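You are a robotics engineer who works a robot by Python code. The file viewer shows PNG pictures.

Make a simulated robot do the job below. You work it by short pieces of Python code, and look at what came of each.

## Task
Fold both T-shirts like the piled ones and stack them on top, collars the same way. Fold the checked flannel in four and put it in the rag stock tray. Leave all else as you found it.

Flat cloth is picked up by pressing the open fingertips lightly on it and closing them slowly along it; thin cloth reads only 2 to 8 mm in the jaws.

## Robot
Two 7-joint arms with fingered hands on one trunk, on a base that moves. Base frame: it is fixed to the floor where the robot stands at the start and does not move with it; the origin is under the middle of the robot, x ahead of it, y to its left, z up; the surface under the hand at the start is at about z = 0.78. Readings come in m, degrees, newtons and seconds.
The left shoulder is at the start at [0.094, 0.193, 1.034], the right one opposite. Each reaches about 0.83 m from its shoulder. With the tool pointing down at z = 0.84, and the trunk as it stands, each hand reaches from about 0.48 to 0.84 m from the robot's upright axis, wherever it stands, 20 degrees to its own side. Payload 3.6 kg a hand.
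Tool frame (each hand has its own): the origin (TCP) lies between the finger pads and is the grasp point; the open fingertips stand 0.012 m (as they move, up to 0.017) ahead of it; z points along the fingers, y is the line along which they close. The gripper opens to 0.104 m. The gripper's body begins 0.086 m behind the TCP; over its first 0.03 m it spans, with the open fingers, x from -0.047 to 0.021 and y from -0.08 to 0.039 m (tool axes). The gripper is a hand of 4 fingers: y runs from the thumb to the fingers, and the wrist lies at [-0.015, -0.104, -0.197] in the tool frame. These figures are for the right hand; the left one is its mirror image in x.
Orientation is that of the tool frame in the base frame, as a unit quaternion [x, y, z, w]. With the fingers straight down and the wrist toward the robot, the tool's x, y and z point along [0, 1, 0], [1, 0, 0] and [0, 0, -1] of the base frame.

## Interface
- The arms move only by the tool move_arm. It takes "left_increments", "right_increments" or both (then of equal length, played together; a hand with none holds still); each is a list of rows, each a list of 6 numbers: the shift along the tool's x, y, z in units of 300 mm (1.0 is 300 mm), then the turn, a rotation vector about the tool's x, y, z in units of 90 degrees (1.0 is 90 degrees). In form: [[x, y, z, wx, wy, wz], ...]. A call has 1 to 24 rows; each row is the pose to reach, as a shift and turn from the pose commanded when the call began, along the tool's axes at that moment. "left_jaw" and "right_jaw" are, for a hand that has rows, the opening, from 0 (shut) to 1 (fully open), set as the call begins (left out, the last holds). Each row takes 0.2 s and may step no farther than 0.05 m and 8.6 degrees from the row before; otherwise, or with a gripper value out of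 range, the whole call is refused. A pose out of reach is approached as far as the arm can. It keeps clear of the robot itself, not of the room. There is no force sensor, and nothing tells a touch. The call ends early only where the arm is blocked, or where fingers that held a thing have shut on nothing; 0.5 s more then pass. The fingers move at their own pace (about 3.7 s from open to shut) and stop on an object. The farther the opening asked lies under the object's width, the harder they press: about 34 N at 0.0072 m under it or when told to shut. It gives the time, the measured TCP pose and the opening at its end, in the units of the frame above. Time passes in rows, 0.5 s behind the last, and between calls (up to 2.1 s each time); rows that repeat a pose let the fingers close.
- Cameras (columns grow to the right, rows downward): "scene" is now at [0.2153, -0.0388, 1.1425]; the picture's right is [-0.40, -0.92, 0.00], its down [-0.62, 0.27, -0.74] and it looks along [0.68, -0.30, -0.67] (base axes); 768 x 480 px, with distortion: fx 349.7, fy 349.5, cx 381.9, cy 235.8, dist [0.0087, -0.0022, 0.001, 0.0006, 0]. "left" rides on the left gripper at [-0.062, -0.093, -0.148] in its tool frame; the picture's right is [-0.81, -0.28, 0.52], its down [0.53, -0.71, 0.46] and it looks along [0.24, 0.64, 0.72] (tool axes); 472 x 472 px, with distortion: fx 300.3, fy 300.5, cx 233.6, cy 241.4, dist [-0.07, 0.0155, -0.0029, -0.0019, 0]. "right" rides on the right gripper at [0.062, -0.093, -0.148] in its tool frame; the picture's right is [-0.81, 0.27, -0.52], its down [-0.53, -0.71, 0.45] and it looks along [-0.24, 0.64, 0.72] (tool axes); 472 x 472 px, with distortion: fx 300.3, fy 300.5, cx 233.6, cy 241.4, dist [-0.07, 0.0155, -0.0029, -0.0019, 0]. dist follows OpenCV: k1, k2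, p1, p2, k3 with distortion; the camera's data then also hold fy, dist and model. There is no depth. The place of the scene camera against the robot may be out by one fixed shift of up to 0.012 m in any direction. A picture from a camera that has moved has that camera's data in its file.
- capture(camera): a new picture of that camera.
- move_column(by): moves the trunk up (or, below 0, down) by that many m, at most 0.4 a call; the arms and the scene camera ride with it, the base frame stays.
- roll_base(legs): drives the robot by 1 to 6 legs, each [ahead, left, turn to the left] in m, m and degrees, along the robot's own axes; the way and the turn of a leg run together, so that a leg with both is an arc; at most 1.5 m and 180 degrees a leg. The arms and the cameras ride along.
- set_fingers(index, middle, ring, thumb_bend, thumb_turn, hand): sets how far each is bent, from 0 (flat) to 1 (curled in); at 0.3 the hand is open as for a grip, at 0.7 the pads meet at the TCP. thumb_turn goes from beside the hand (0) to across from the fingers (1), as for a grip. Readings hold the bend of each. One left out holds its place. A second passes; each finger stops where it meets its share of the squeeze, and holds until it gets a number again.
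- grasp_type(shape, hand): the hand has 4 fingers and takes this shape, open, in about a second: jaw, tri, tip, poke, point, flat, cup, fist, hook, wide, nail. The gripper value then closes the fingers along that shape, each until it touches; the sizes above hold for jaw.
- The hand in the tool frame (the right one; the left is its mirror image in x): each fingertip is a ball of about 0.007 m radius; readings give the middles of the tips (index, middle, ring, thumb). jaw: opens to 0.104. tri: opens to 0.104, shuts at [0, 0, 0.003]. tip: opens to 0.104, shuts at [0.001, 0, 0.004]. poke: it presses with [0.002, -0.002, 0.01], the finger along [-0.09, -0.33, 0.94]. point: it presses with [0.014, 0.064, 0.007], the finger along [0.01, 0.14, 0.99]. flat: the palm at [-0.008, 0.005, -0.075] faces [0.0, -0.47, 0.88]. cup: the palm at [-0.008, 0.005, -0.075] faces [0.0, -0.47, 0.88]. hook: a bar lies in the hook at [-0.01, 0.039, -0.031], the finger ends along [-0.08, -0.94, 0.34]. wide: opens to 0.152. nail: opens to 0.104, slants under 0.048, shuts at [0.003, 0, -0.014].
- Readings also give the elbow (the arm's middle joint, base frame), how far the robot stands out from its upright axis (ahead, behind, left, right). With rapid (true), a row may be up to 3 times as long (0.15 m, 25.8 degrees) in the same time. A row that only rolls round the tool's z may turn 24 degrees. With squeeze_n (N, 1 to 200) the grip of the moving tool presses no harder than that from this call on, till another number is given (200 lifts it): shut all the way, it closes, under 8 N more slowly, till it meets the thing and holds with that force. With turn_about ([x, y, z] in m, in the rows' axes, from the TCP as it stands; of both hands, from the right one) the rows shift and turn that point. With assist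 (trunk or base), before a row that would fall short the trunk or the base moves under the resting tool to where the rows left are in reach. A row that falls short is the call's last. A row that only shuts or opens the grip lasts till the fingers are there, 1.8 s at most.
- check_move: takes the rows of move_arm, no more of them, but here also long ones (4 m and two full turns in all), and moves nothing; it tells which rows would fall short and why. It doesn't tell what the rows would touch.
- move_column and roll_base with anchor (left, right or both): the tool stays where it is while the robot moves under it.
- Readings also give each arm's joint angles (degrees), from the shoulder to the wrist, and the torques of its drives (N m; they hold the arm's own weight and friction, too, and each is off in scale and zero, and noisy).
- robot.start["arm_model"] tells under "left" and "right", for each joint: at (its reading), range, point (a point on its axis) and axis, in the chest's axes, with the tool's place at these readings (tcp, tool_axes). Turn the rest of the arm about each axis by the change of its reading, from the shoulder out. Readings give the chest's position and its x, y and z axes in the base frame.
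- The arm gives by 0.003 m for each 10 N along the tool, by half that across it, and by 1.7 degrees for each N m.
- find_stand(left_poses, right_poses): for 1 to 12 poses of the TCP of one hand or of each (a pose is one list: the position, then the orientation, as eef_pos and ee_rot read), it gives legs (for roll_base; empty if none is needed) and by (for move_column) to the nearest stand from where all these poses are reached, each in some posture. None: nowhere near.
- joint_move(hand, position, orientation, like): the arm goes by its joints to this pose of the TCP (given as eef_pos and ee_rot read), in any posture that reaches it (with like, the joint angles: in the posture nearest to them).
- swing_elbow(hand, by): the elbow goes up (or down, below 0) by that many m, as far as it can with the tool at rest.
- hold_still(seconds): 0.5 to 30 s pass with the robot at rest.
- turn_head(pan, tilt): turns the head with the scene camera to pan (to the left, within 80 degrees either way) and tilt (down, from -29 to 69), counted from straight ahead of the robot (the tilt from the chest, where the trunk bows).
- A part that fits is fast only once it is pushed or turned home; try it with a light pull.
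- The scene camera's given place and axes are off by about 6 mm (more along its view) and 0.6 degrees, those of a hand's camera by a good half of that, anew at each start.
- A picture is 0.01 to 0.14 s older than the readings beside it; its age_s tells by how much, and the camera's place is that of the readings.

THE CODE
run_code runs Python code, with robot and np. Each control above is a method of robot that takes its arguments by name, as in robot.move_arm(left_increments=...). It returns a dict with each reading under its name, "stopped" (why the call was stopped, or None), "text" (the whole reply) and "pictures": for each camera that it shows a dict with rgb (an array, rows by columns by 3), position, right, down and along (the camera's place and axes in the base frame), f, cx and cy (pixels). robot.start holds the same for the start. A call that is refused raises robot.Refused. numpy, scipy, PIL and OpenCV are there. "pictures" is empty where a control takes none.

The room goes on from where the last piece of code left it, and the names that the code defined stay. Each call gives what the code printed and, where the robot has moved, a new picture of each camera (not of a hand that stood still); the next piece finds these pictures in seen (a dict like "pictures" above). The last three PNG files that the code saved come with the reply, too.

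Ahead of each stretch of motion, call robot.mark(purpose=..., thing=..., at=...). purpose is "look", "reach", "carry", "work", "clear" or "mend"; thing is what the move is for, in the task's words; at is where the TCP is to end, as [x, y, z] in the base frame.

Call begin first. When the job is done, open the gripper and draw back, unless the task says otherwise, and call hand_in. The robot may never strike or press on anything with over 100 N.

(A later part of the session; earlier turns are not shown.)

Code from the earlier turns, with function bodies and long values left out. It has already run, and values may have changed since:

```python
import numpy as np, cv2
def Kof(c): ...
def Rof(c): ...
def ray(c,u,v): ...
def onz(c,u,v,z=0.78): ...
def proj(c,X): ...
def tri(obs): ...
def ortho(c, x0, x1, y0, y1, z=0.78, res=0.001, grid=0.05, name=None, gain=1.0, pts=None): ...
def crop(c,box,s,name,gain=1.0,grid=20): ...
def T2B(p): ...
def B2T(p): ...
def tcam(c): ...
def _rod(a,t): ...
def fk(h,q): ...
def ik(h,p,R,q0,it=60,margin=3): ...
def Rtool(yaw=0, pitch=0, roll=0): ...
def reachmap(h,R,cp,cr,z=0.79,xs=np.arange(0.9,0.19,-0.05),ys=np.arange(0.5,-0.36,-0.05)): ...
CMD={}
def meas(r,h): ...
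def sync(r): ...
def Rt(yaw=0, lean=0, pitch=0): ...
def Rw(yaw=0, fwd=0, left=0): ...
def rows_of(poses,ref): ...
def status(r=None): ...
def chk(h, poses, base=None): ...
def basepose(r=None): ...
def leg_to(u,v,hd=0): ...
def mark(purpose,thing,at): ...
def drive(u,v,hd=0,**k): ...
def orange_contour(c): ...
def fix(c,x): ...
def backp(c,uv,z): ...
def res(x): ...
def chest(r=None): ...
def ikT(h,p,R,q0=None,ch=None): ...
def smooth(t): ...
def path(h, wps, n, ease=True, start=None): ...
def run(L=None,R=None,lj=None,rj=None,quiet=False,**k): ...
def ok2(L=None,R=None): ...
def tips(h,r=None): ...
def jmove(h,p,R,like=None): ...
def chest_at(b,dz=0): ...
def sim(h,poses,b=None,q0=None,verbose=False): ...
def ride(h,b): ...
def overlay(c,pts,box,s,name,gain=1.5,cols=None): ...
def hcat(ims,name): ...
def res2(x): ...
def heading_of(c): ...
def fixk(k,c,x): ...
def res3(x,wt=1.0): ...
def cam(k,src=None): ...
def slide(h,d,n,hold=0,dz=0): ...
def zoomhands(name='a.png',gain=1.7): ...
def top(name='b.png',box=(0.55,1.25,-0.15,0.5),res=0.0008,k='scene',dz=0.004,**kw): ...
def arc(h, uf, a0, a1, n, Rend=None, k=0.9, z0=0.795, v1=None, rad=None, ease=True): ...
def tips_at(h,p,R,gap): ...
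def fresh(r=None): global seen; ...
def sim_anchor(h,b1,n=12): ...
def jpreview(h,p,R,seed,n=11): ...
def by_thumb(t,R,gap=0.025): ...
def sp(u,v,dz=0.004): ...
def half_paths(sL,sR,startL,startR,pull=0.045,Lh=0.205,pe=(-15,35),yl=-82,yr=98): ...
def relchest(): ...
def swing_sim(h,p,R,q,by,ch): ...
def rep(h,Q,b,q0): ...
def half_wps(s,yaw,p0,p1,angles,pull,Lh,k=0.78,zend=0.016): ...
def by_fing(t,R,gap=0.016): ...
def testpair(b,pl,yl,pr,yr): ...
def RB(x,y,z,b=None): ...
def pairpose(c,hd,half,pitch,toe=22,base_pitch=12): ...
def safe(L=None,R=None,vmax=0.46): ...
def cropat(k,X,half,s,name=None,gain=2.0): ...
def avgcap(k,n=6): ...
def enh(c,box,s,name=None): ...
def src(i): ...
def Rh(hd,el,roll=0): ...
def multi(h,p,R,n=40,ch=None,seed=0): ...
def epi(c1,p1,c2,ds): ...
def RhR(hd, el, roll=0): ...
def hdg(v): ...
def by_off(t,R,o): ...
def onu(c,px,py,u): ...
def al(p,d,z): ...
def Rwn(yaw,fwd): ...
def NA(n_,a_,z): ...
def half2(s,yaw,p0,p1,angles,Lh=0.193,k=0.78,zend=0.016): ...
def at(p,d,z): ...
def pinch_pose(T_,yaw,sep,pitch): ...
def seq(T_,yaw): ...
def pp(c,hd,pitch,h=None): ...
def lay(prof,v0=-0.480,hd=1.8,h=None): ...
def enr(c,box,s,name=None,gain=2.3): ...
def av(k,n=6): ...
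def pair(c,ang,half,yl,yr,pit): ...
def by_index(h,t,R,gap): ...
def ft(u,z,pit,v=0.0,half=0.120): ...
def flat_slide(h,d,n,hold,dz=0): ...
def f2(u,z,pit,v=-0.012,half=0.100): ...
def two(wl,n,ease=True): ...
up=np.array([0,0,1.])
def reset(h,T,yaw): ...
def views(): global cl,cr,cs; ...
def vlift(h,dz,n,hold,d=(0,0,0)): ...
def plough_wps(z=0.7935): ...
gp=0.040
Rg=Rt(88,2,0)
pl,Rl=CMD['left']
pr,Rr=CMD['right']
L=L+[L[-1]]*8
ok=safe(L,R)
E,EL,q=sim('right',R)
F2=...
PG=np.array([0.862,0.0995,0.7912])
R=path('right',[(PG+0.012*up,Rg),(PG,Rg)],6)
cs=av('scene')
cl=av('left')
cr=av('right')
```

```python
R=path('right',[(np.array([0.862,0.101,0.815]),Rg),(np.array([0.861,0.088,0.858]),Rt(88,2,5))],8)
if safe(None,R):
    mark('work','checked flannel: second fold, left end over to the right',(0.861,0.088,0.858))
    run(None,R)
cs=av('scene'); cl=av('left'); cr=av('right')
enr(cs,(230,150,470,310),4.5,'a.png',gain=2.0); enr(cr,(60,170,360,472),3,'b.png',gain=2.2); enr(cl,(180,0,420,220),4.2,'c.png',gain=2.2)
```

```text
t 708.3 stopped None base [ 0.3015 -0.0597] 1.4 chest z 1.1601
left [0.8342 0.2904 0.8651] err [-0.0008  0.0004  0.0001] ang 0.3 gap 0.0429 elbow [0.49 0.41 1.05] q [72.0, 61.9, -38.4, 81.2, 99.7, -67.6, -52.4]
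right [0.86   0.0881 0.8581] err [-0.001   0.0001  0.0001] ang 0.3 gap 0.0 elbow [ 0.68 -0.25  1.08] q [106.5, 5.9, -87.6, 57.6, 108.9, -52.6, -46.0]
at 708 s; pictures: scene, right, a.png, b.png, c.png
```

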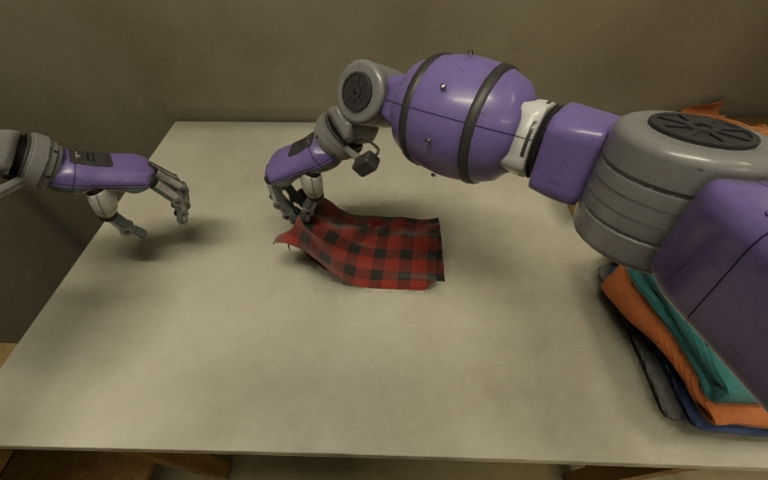

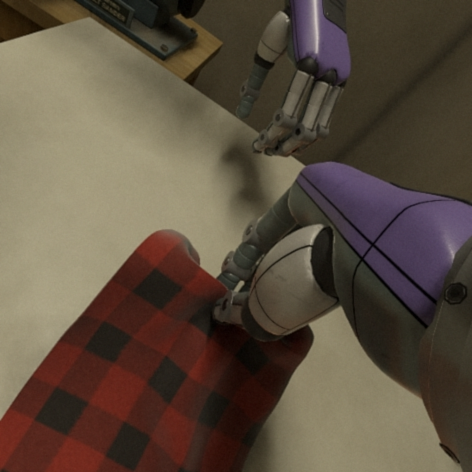

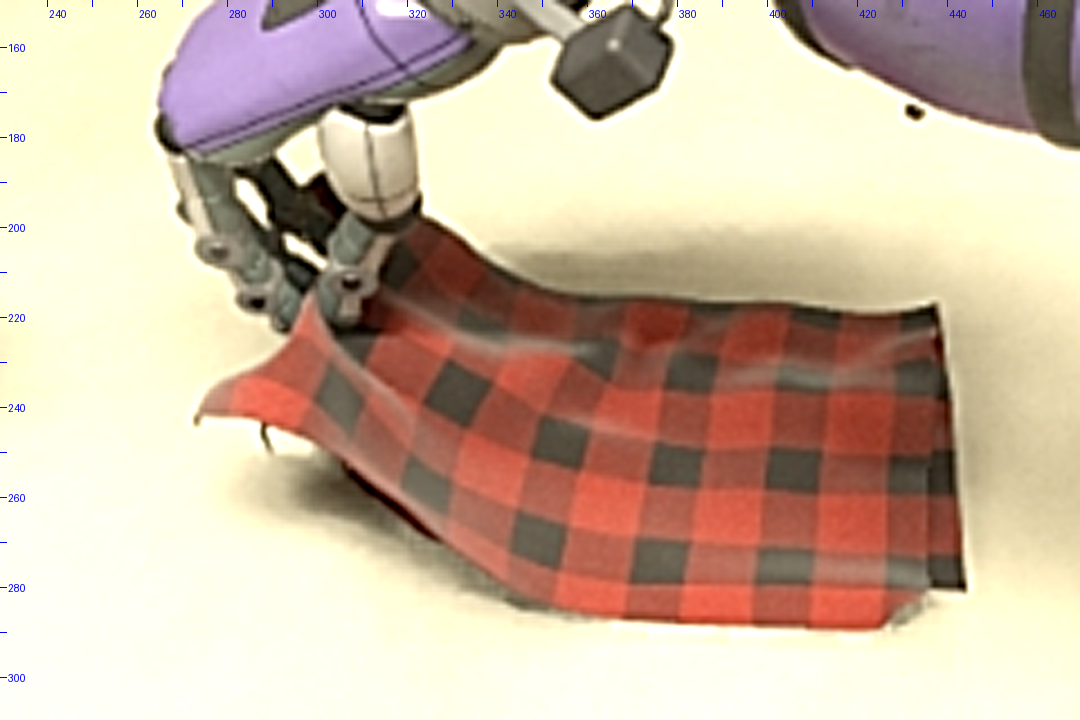

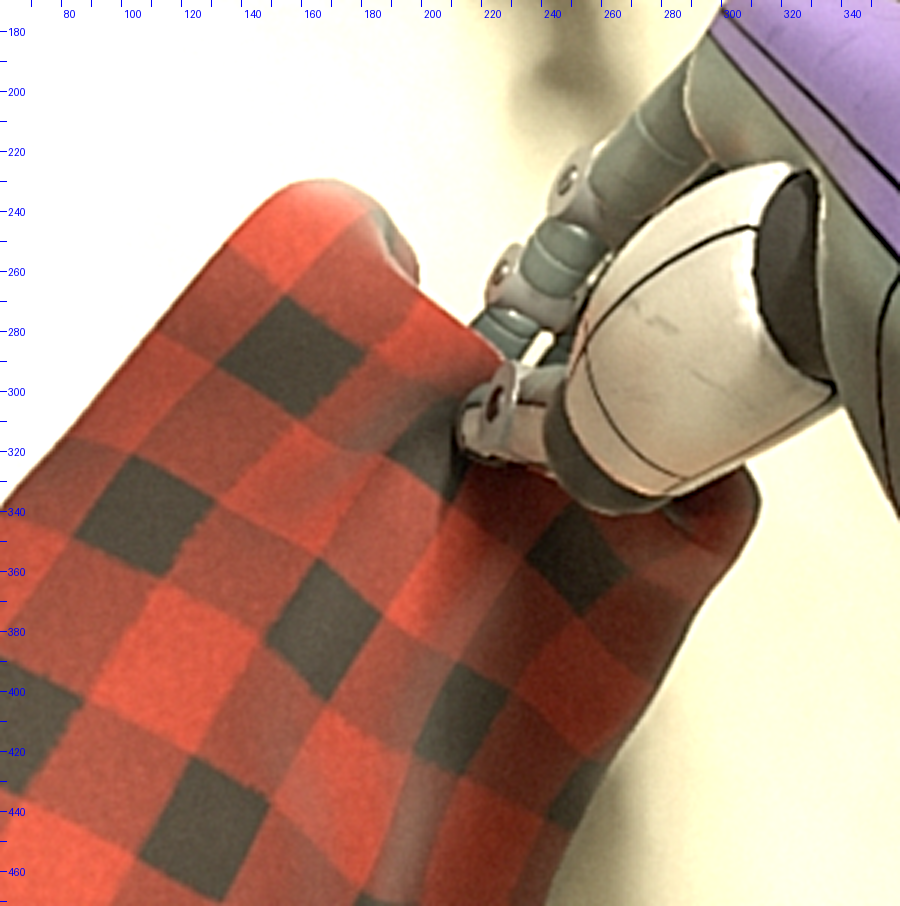

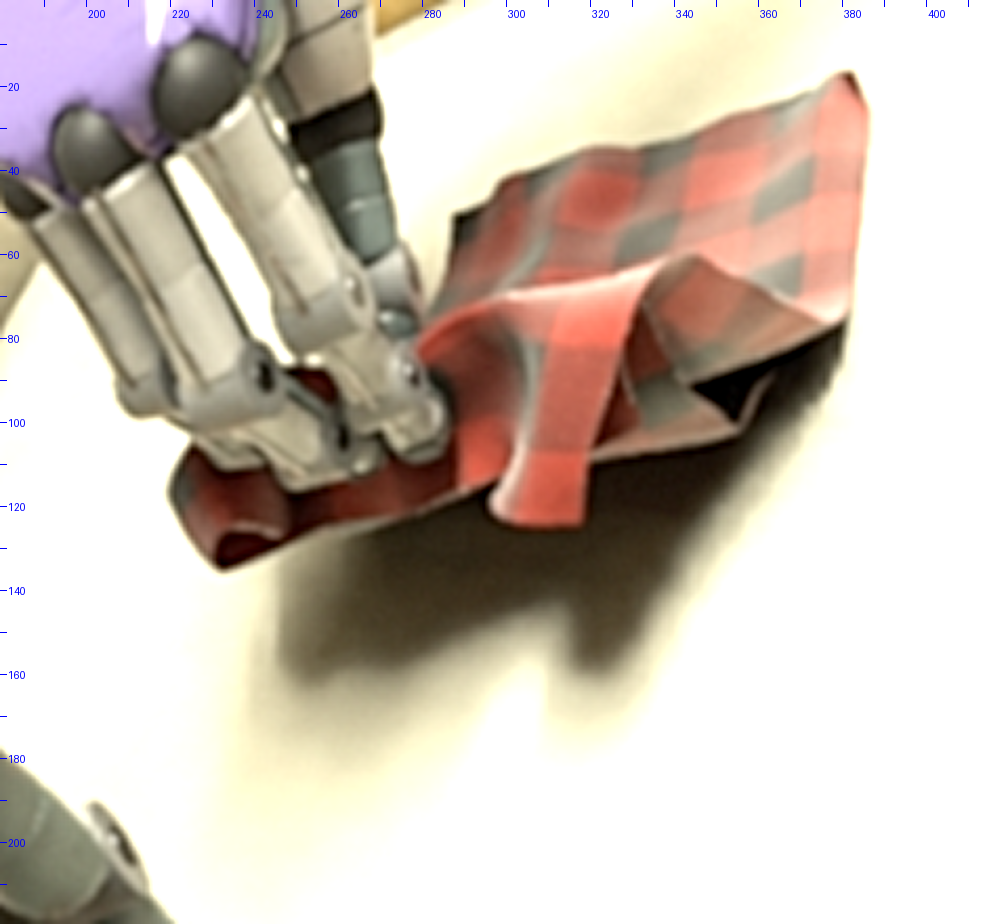

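```python
print(onz(cs,443.5,280.5,0.783),onz(cs,437.5,217,0.786),onz(cs,425,289,0.784),onz(cs,370,288,0.784),onz(cs,370,216,0.786))
R=path('right',[(np.array([0.858,0.035,0.872]),Rt(88,2,12)),(np.array([0.856,-0.018,0.860]),Rt(88,2,20)),(np.array([0.854,-0.050,0.832]),Rt(88,2,26))],12)
if safe(None,R):
    mark('work','checked flannel: second fold, left end over to the right',(0.854,-0.05,0.832))
    run(None,R)
cs=av('scene'); cl=av('left'); cr=av('right')
enr(cs,(300,160,500,310),5,'a.png',gain=2.0); enr(cr,(60,170,400,472),3,'b.png',gain=2.2); enr(cl,(240,0,420,140),5.5,'c.png',gain=2.2)
```

```text
[ 0.7946 -0.1385  0.783 ] [ 0.9278 -0.1392  0.786 ] [ 0.778  -0.1083  0.784 ] [ 0.7782 -0.023   0.784 ] [ 0.9283 -0.0165  0.786 ]
t 711.2 stopped None base [ 0.3015 -0.0596] 1.4 chest z 1.1602
left [0.8341 0.2905 0.8651] err [-0.0009  0.0005  0.0001] ang 0.3 gap 0.0429 elbow [0.49 0.41 1.05] q [72.0, 61.9, -38.4, 81.2, 99.6, -67.6, -52.4]
right [ 0.8533 -0.0495  0.8327] err [-0.0007  0.0005  0.0007] ang 0.3 gap 0.0 elbow [ 0.63 -0.38  1.01] q [88.2, 31.3, -70.9, 70.5, 125.8, -53.1, -75.9]
at 711 s; pictures: scene, right, a.png, b.png, c.png
```

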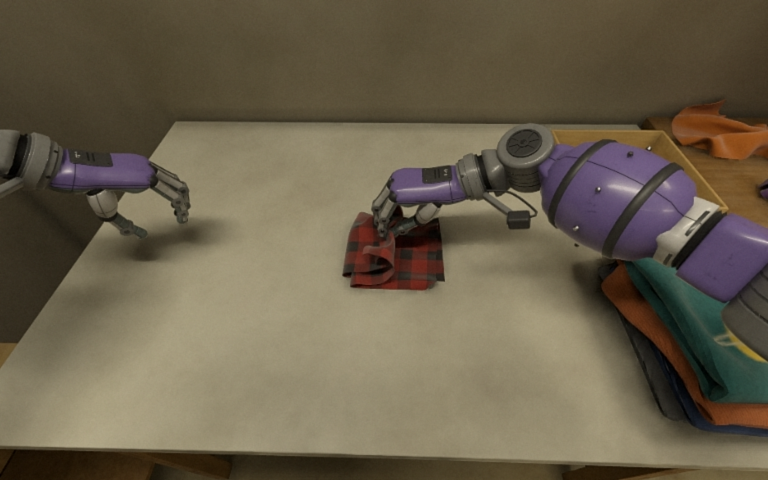

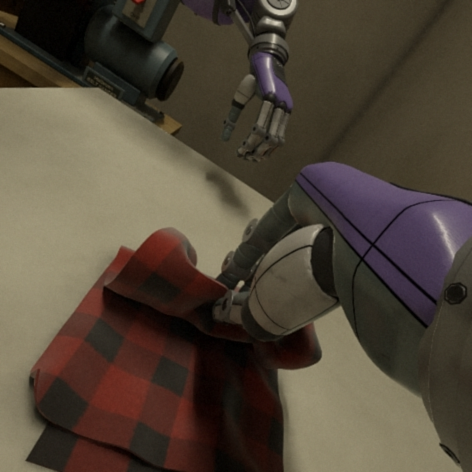

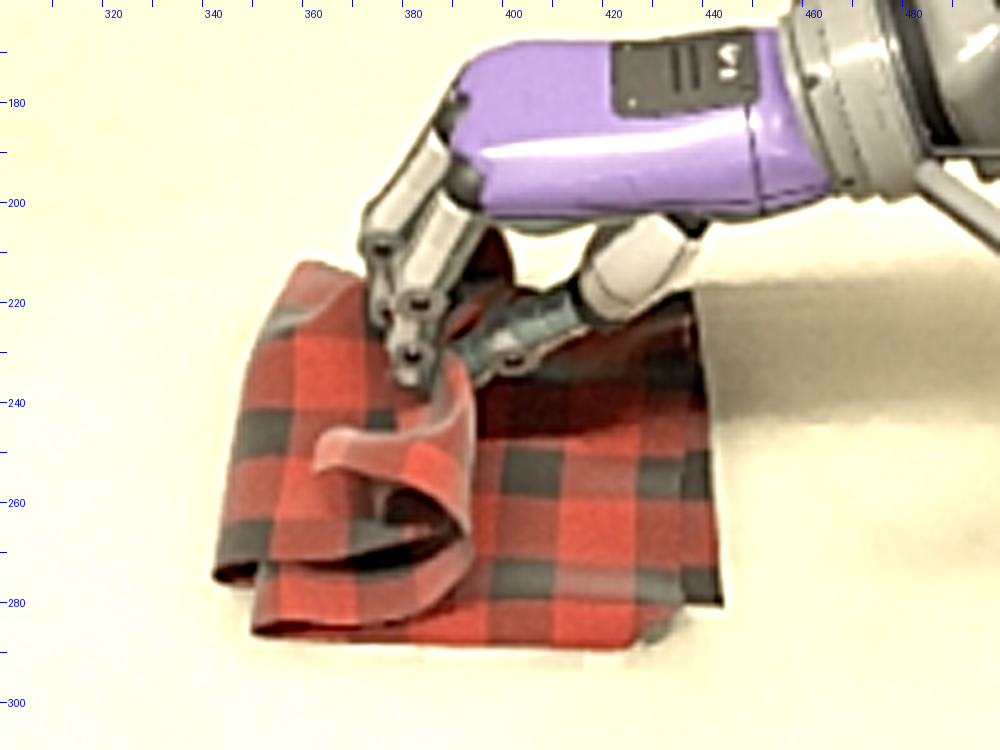

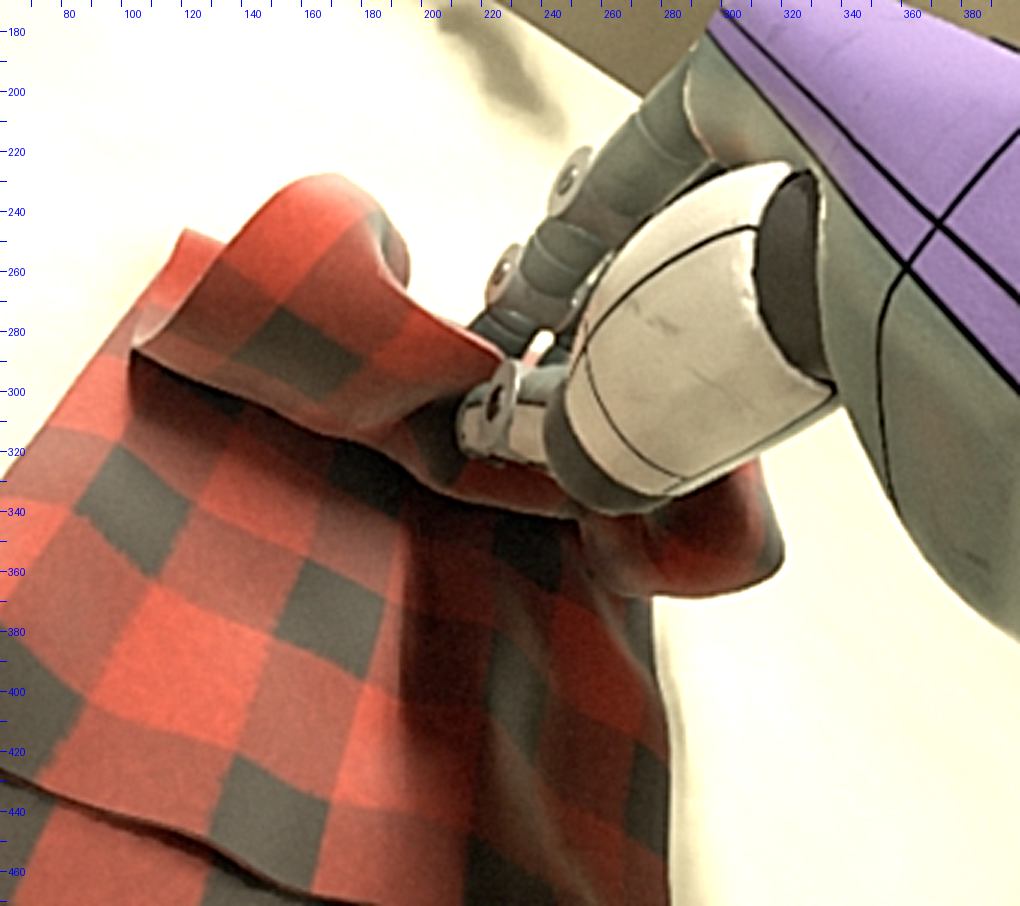

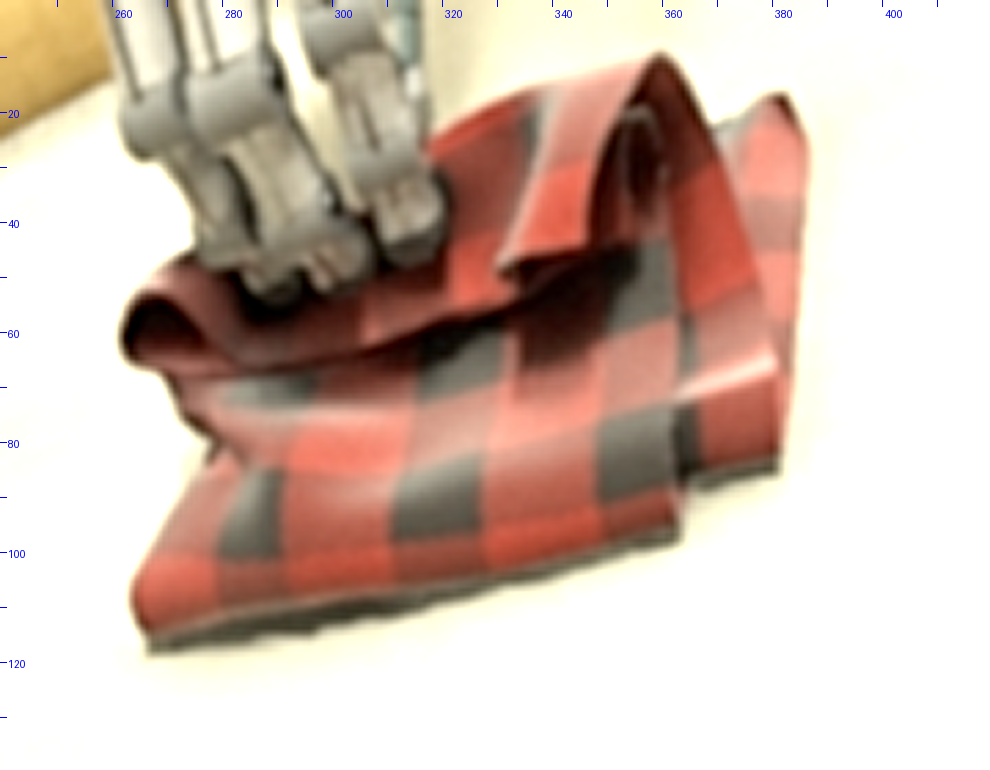

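```python
R=path('right',[(np.array([0.854,-0.064,0.818]),Rt(88,2,27)),(np.array([0.854,-0.067,0.808]),Rt(88,2,26))],5)
if safe(None,R):
    mark('work','checked flannel: set the folded half down',(0.854,-0.067,0.808))
    run(None,R)
t0=tips('right'); print(t0.round(4))
g=0.042
w=by_index('right',[t0[0][0]-0.003,t0[0][1]+0.002,0.7995],Rt(88,3,3),g)
print(tips_at('right',*w,g).round(4))
R=path('right',[w],8,ease=False)
if safe(None,R):
    mark('work','checked flannel: let go and tip the end over',w[0])
    run(None,R,rj=g/0.104)
print(tips('right').round(4))
cs=av('scene'); cl=av('left'); cr=av('right')
enr(cs,(300,160,500,310),5,'a.png',gain=2.0); enr(cr,(60,120,400,472),3,'b.png',gain=2.2); enr(cl,(240,0,420,140),5.5,'c.png',gain=2.2)
```

```text
t 712.5 stopped None base [ 0.3015 -0.0596] 1.4 chest z 1.1601
left [0.8342 0.2904 0.8651] err [-0.0008  0.0004  0.0001] ang 0.3 gap 0.0429 elbow [0.49 0.41 1.05] q [72.0, 61.9, -38.4, 81.2, 99.6, -67.6, -52.4]
right [ 0.8537 -0.0664  0.8083] err [-0.0003  0.0006  0.0003] ang 0.4 gap 0.0 elbow [ 0.62 -0.38  1.  ] q [85.1, 31.1, -68.9, 66.5, 126.9, -55.4, -81.3]
[[ 0.8478 -0.059   0.8074]
 [ 0.865  -0.0607  0.806 ]
 [ 0.882  -0.0673  0.8074]
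 [ 0.8532 -0.072   0.8023]]
[[ 0.8448 -0.057   0.7995]
 [ 0.8618 -0.0575  0.7986]
 [ 0.878  -0.0582  0.8018]
 [ 0.8489 -0.1131  0.7973]]
t 714.5 stopped None base [ 0.3015 -0.0596] 1.4 chest z 1.1611
left [0.8341 0.2905 0.8651] err [-0.0009  0.0005  0.0001] ang 0.3 gap 0.0429 elbow [0.49 0.4  1.05] q [71.9, 61.8, -38.4, 81.1, 99.6, -67.5, -52.5]
right [ 0.8501 -0.0851  0.8027] err [0.0001 0.0002 0.001 ] ang 0.3 gap 0.0426 elbow [ 0.65 -0.38  1.05] q [98.9, 30.4, -85.2, 72.4, 109.9, -55.1, -57.3]
[[ 0.8446 -0.0566  0.8005]
 [ 0.8611 -0.0574  0.7998]
 [ 0.8798 -0.0578  0.8026]
 [ 0.849  -0.1139  0.7981]]
at 714 s; pictures: scene, right, a.png, b.png, c.png
```

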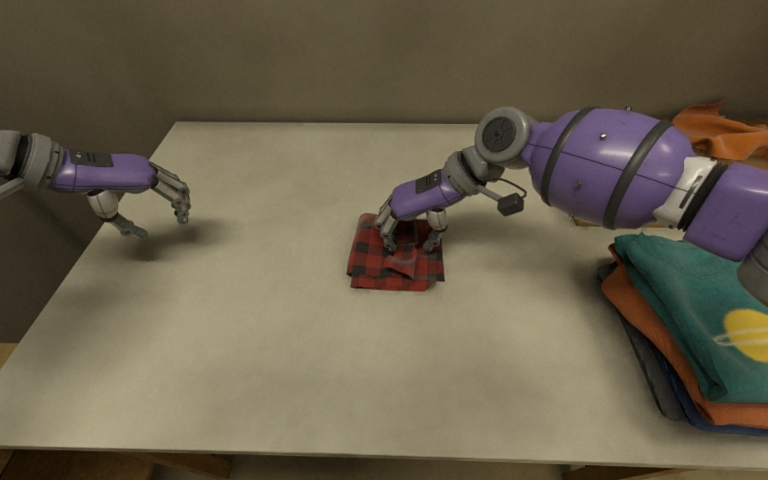

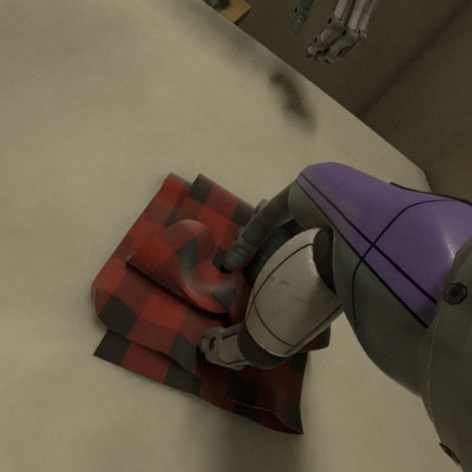

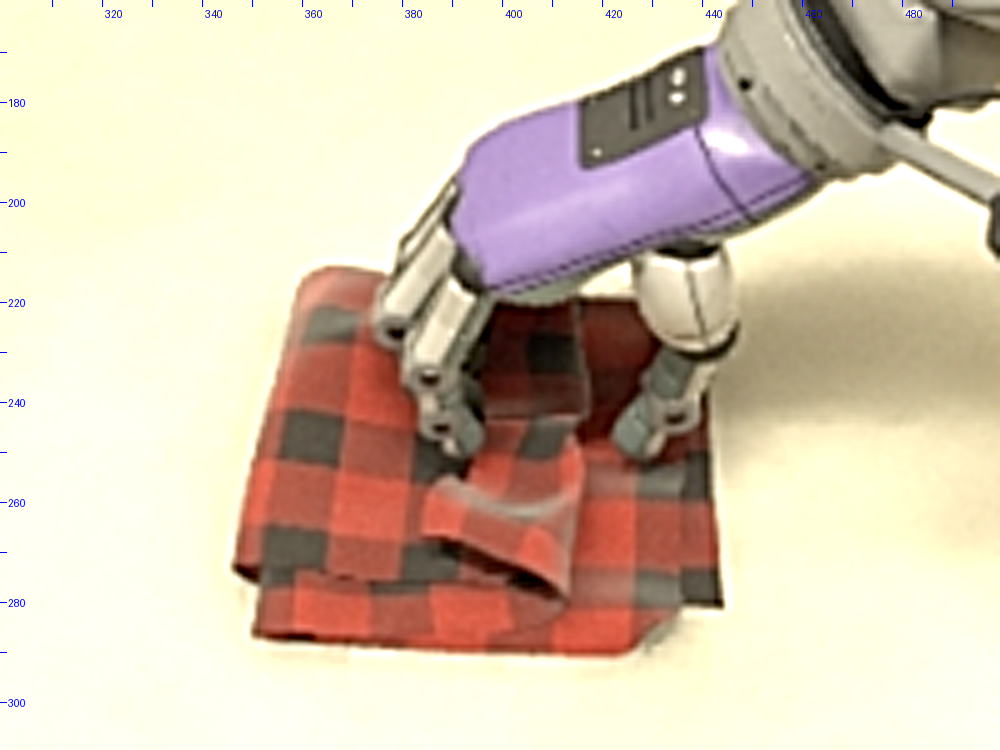

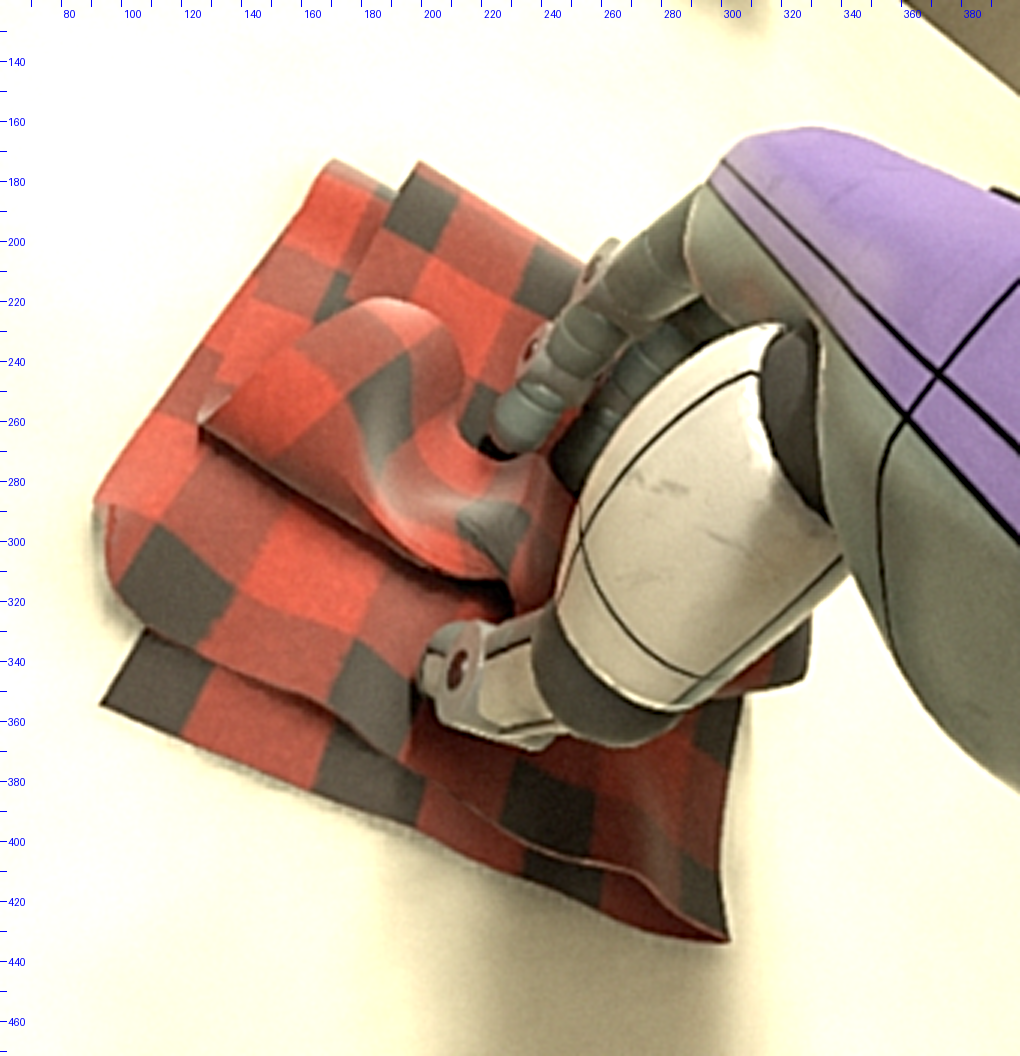

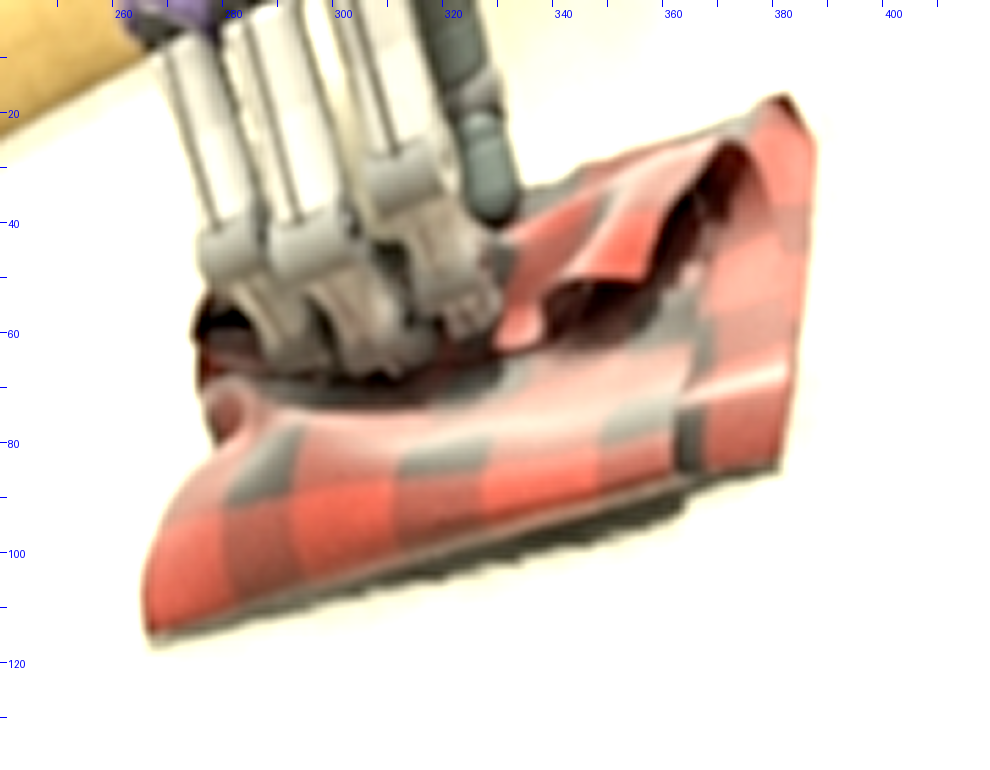

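```python
g=0.062
W=[by_index('right',[0.8440,-0.075,0.7988],Rt(88,3,-3),0.052),by_index('right',[0.843,-0.100,0.7982],Rt(88,3,-8),g)]
R=path('right',W,8,ease=False)
if safe(None,R):
    mark('work','checked flannel: stroke the curled end open',W[-1][0])
    run(None,R,rj=g/0.104)
print(tips('right').round(4))
cs=av('scene'); cl=av('left'); cr=av('right')
enr(cs,(300,160,500,310),5,'a.png',gain=2.0); enr(cr,(60,80,400,440),3,'b.png',gain=2.2); enr(cl,(240,0,420,140),5.5,'c.png',gain=2.2)
```

```text
t 716.5 stopped None base [ 0.3015 -0.0596] 1.4 chest z 1.1605
left [0.8342 0.2904 0.8652] err [-0.0008  0.0004  0.0002] ang 0.3 gap 0.0429 elbow [0.49 0.41 1.05] q [72.0, 61.8, -38.4, 81.2, 99.6, -67.6, -52.5]
right [ 0.847  -0.1372  0.8075] err [-0.0009  0.0001  0.0004] ang 0.2 gap 0.0603 elbow [ 0.65 -0.39  1.08] q [104.7, 33.5, -91.0, 75.6, 105.1, -60.1, -51.3]
[[ 0.842  -0.1     0.7989]
 [ 0.8592 -0.0997  0.7969]
 [ 0.8765 -0.1002  0.8009]
 [ 0.8452 -0.1763  0.8099]]
at 716 s; pictures: scene, right, a.png, b.png, c.png
```

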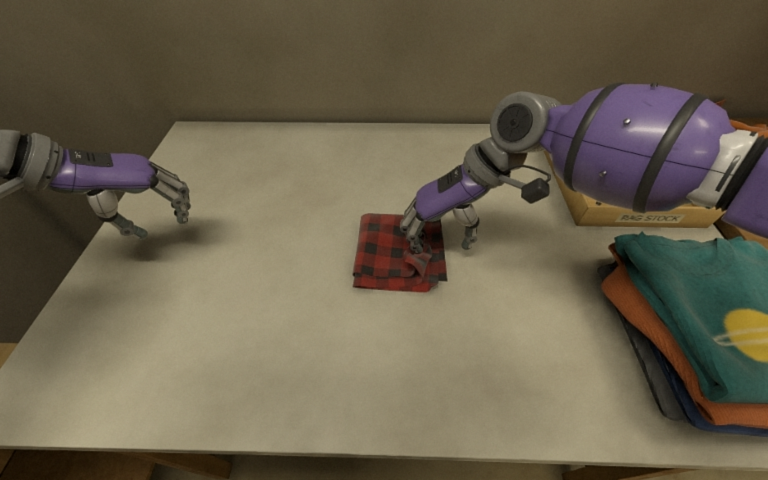

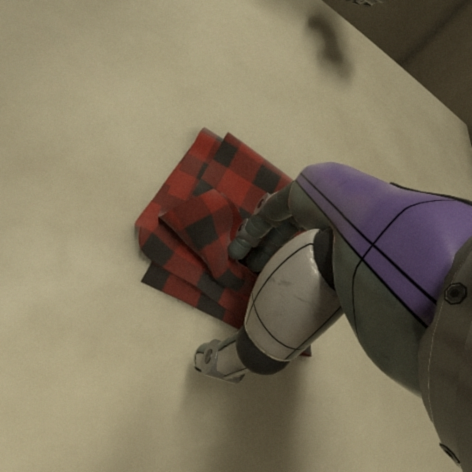

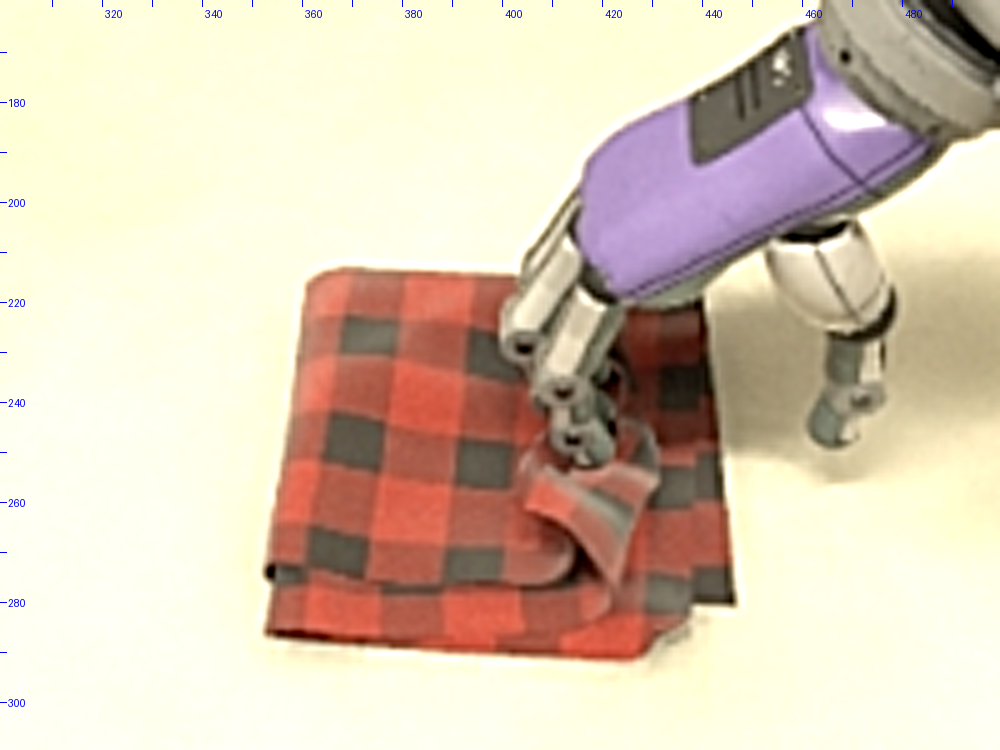

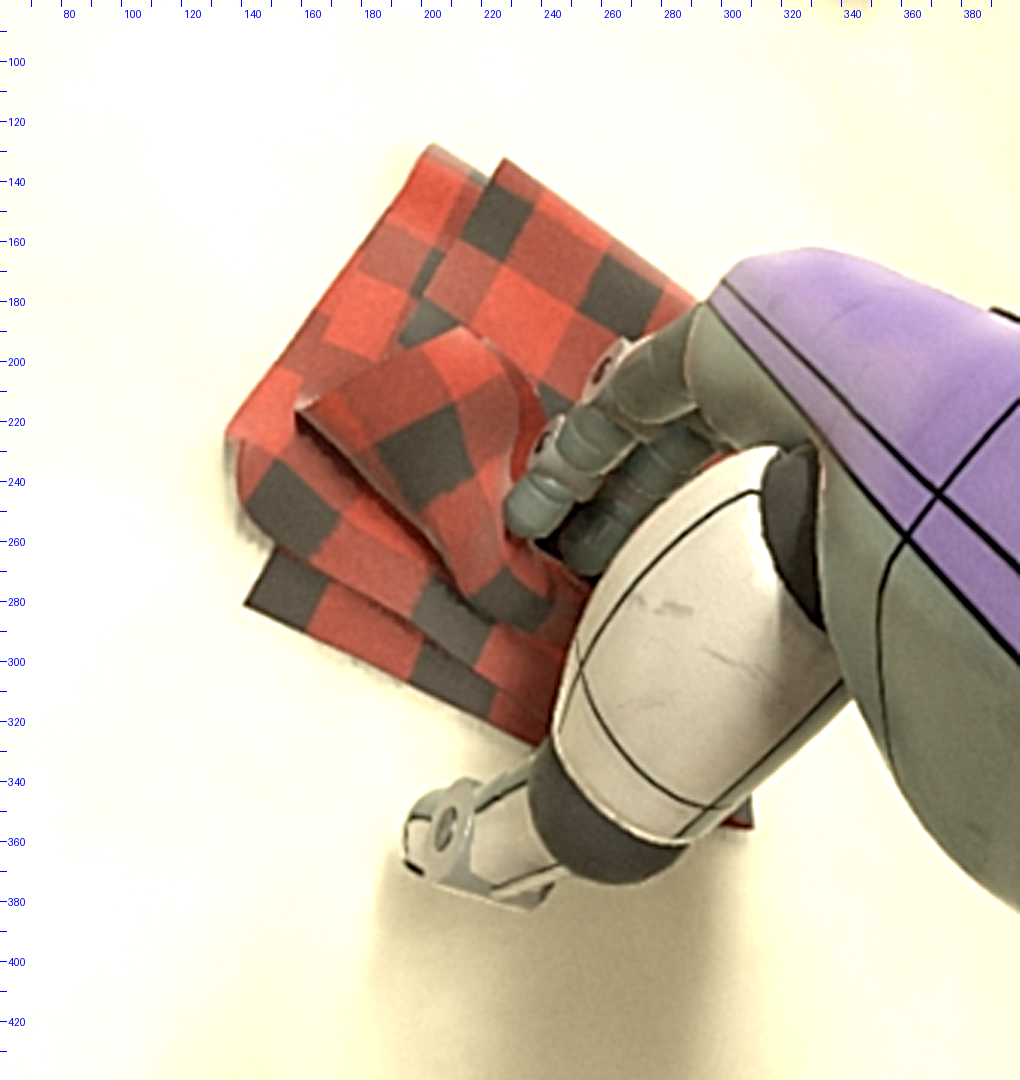

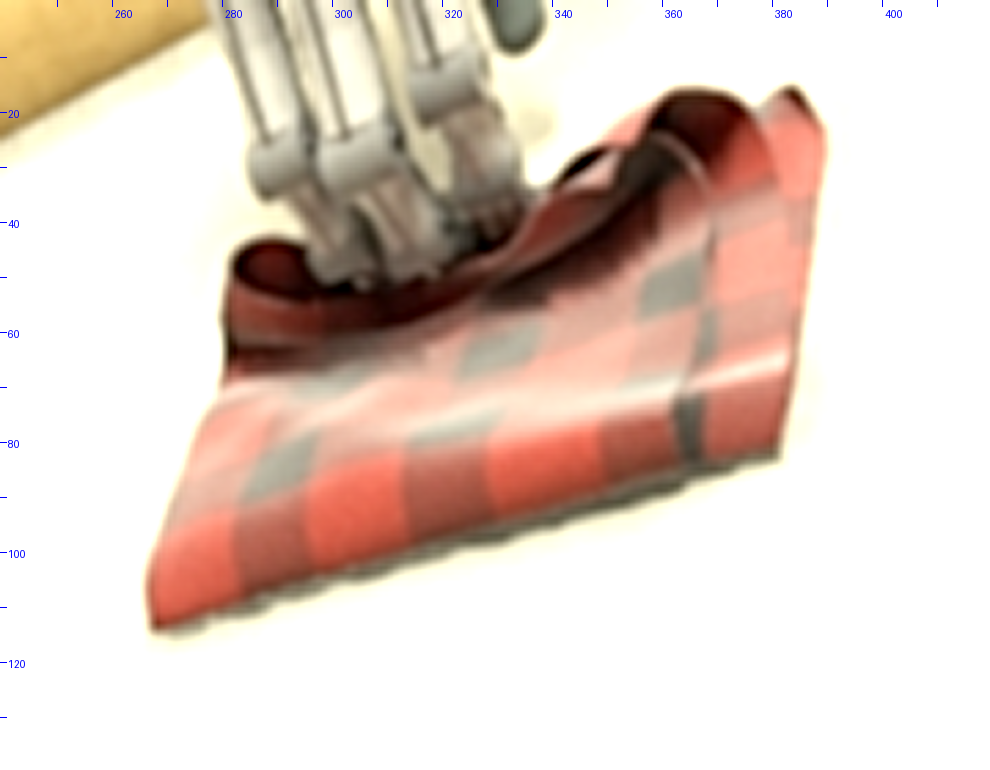

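```python
W=[by_index('right',[0.841,-0.122,0.7978],Rt(88,3,-8),g),by_index('right',[0.839,-0.143,0.7972],Rt(88,3,-8),g)]
R=path('right',W,7,ease=False)
if safe(None,R):
    mark('work','checked flannel: stroke the curled end open',W[-1][0])
    run(None,R)
print(tips('right').round(4))
cs=av('scene'); cl=av('left'); cr=av('right')
enr(cs,(320,160,520,310),5,'a.png',gain=2.0); enr(cr,(60,60,400,420),3,'b.png',gain=2.2); enr(cl,(240,0,420,140),5.5,'c.png',gain=2.2)
```

```text
t 718.3 stopped None base [ 0.3015 -0.0597] 1.4 chest z 1.1605
left [0.8341 0.2903 0.8652] err [-0.0009  0.0003  0.0002] ang 0.3 gap 0.0429 elbow [0.49 0.41 1.05] q [72.0, 61.8, -38.4, 81.2, 99.6, -67.6, -52.5]
right [ 0.8434 -0.1801  0.8068] err [-0.0005  0.0002  0.0007] ang 0.2 gap 0.0603 elbow [ 0.63 -0.42  1.08] q [103.5, 39.1, -89.3, 77.2, 106.0, -61.9, -55.5]
[[ 0.8384 -0.1428  0.7982]
 [ 0.8557 -0.1425  0.7962]
 [ 0.873  -0.1431  0.8002]
 [ 0.8417 -0.2192  0.8092]]
at 718 s; pictures: scene, right, a.png, b.png, c.png
```

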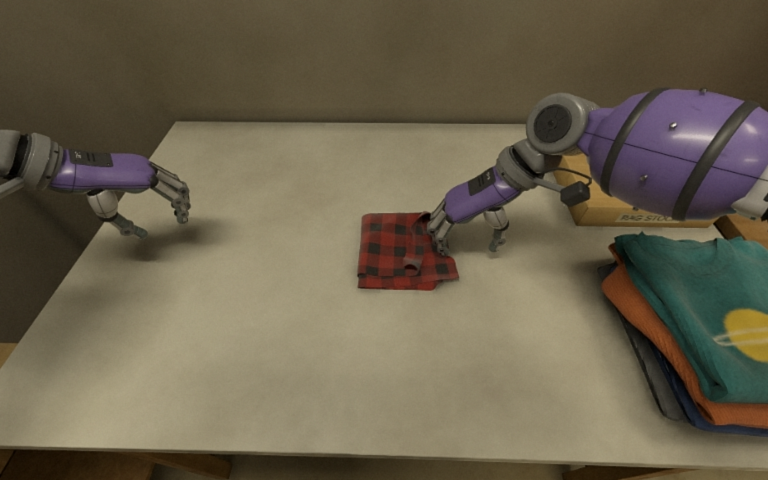

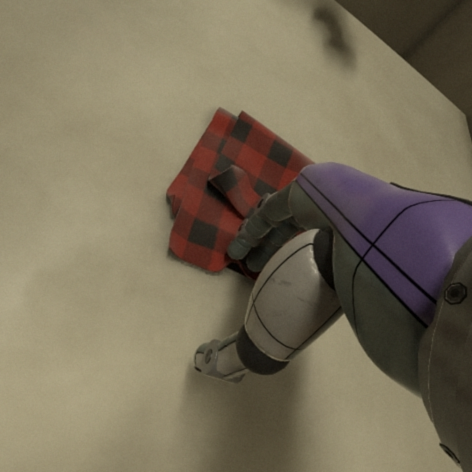

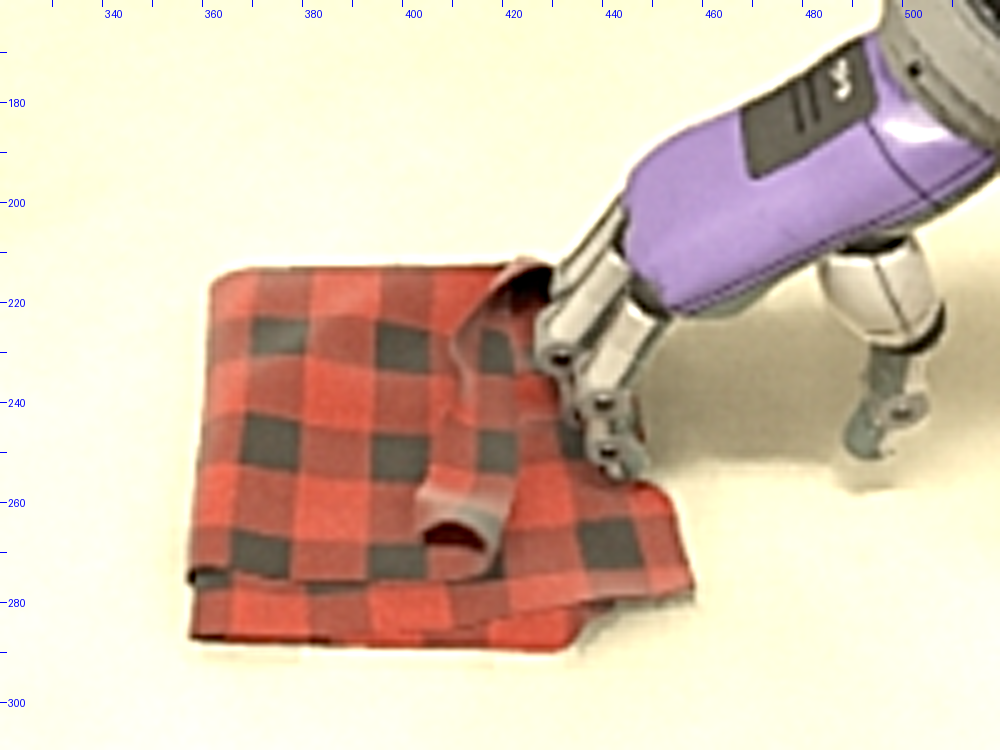

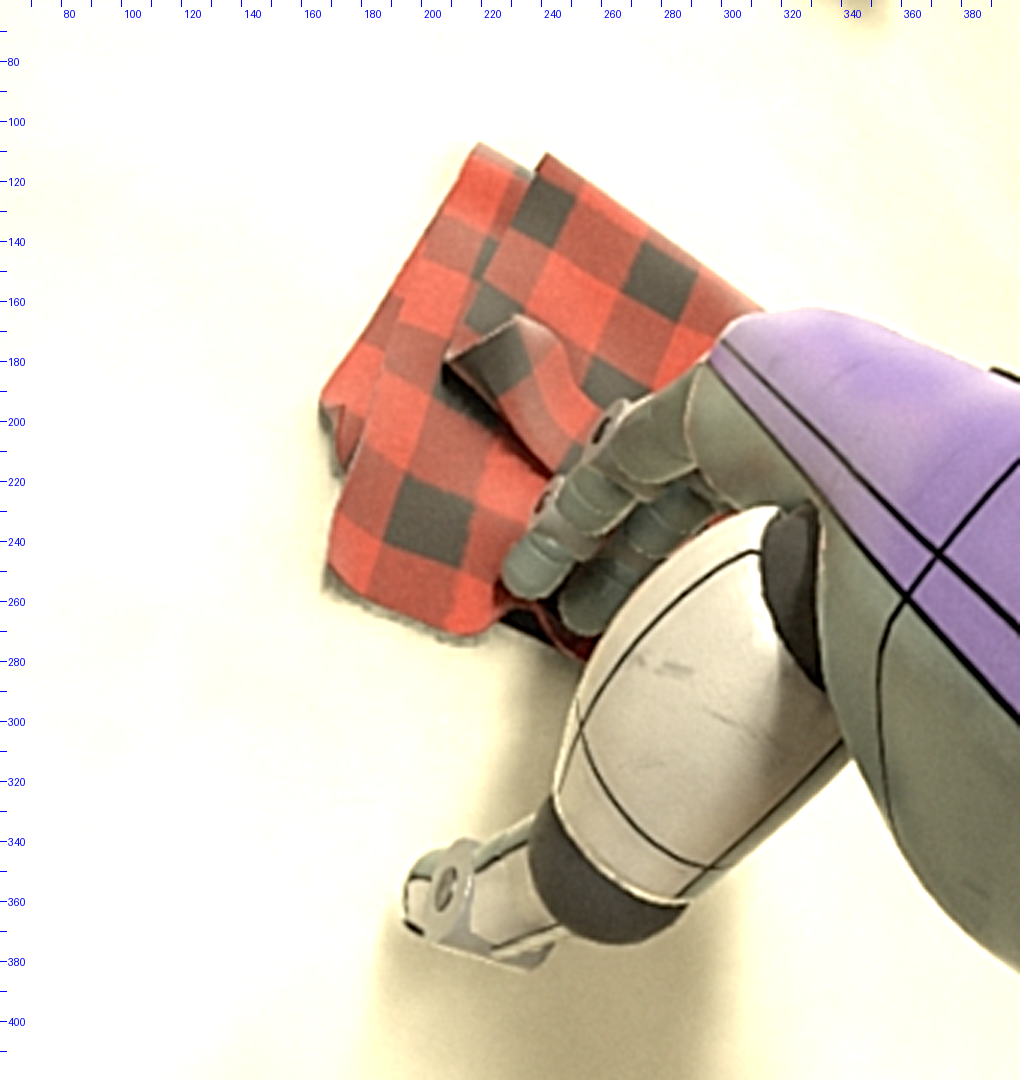

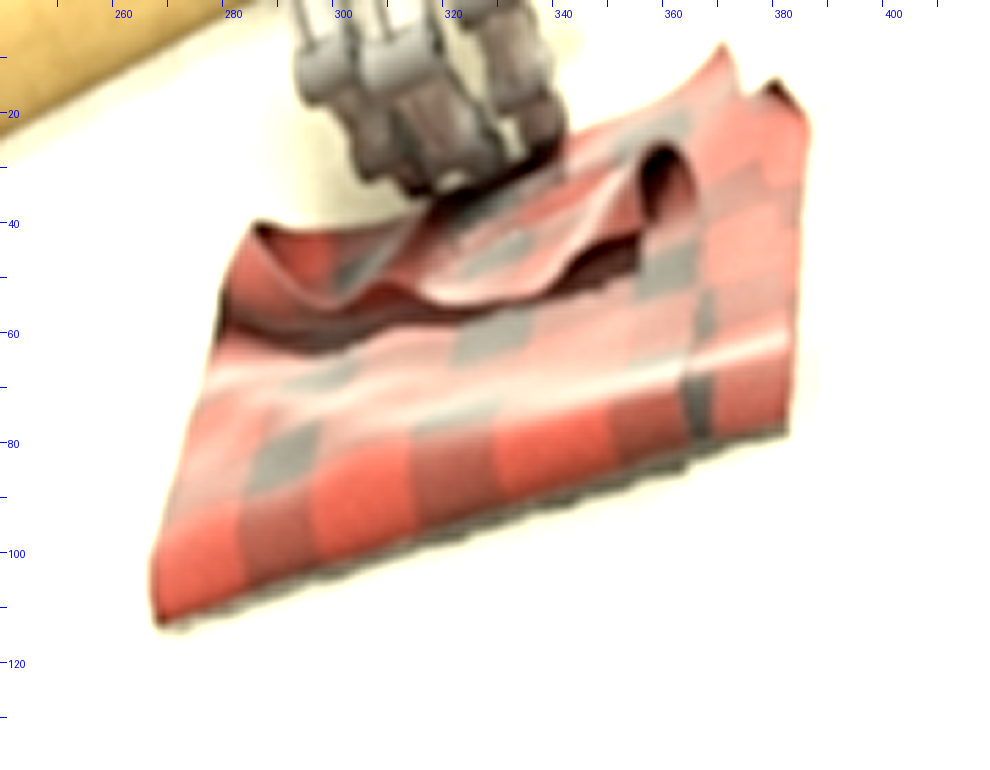

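```python
for a,b in [((424,211),(286,41)),((410,227),(298,55)),((412,238),(308,51)),((409,246),(322,54)),((403,257),(336,53)),((404,266),(355,42)),((357,275),(363,83)),((362,216),(268,111)),((458,278),(370,8))]:
    X,e=tri([(cs,*a),(cl,*b)]); print(a,b,X.round(4),e)
print(tri([(cs,404,266),(cr,232,165)]),tri([(cs,418,273),(cr,208,180)]))
ortho(cs,0.75,0.96,-0.20,0.03,z=0.792,res=0.00025,gain=2.0,name='a.png')
ortho(cl,0.75,0.96,-0.20,0.03,z=0.792,res=0.00025,gain=2.0,name='b.png')
```

```text
(424, 211) (286, 41) [ 0.9081 -0.1109  0.8191] [0.0023, 0.0023]
(410, 227) (298, 55) [ 0.8895 -0.0874  0.8024] [0.0004, 0.0004]
(412, 238) (308, 51) [ 0.873  -0.0907  0.7984] [0.0038, 0.0038]
(409, 246) (322, 54) [ 0.8574 -0.0855  0.7914] [0.0008, 0.0008]
(403, 257) (336, 53) [ 0.8364 -0.0752  0.7902] [0.0017, 0.0017]
(404, 266) (355, 42) [ 0.8122 -0.076   0.7956] [0.0004, 0.0004]
(357, 275) (363, 83) [ 0.801  -0.0012  0.7843] [0.0006, 0.0006]
(362, 216) (268, 111) [ 0.9265 -0.0021  0.7873] [0.0005, 0.0005]
(458, 278) (370, 8) [ 0.7974 -0.1608  0.7896] [0.0015, 0.0015]
(array([ 0.8108, -0.0758,  0.7988]), [0.0003, 0.0003]) (array([ 0.8002, -0.098 ,  0.7945]), [0.0004, 0.0004])
at 718 s; pictures: a.png, b.png
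```

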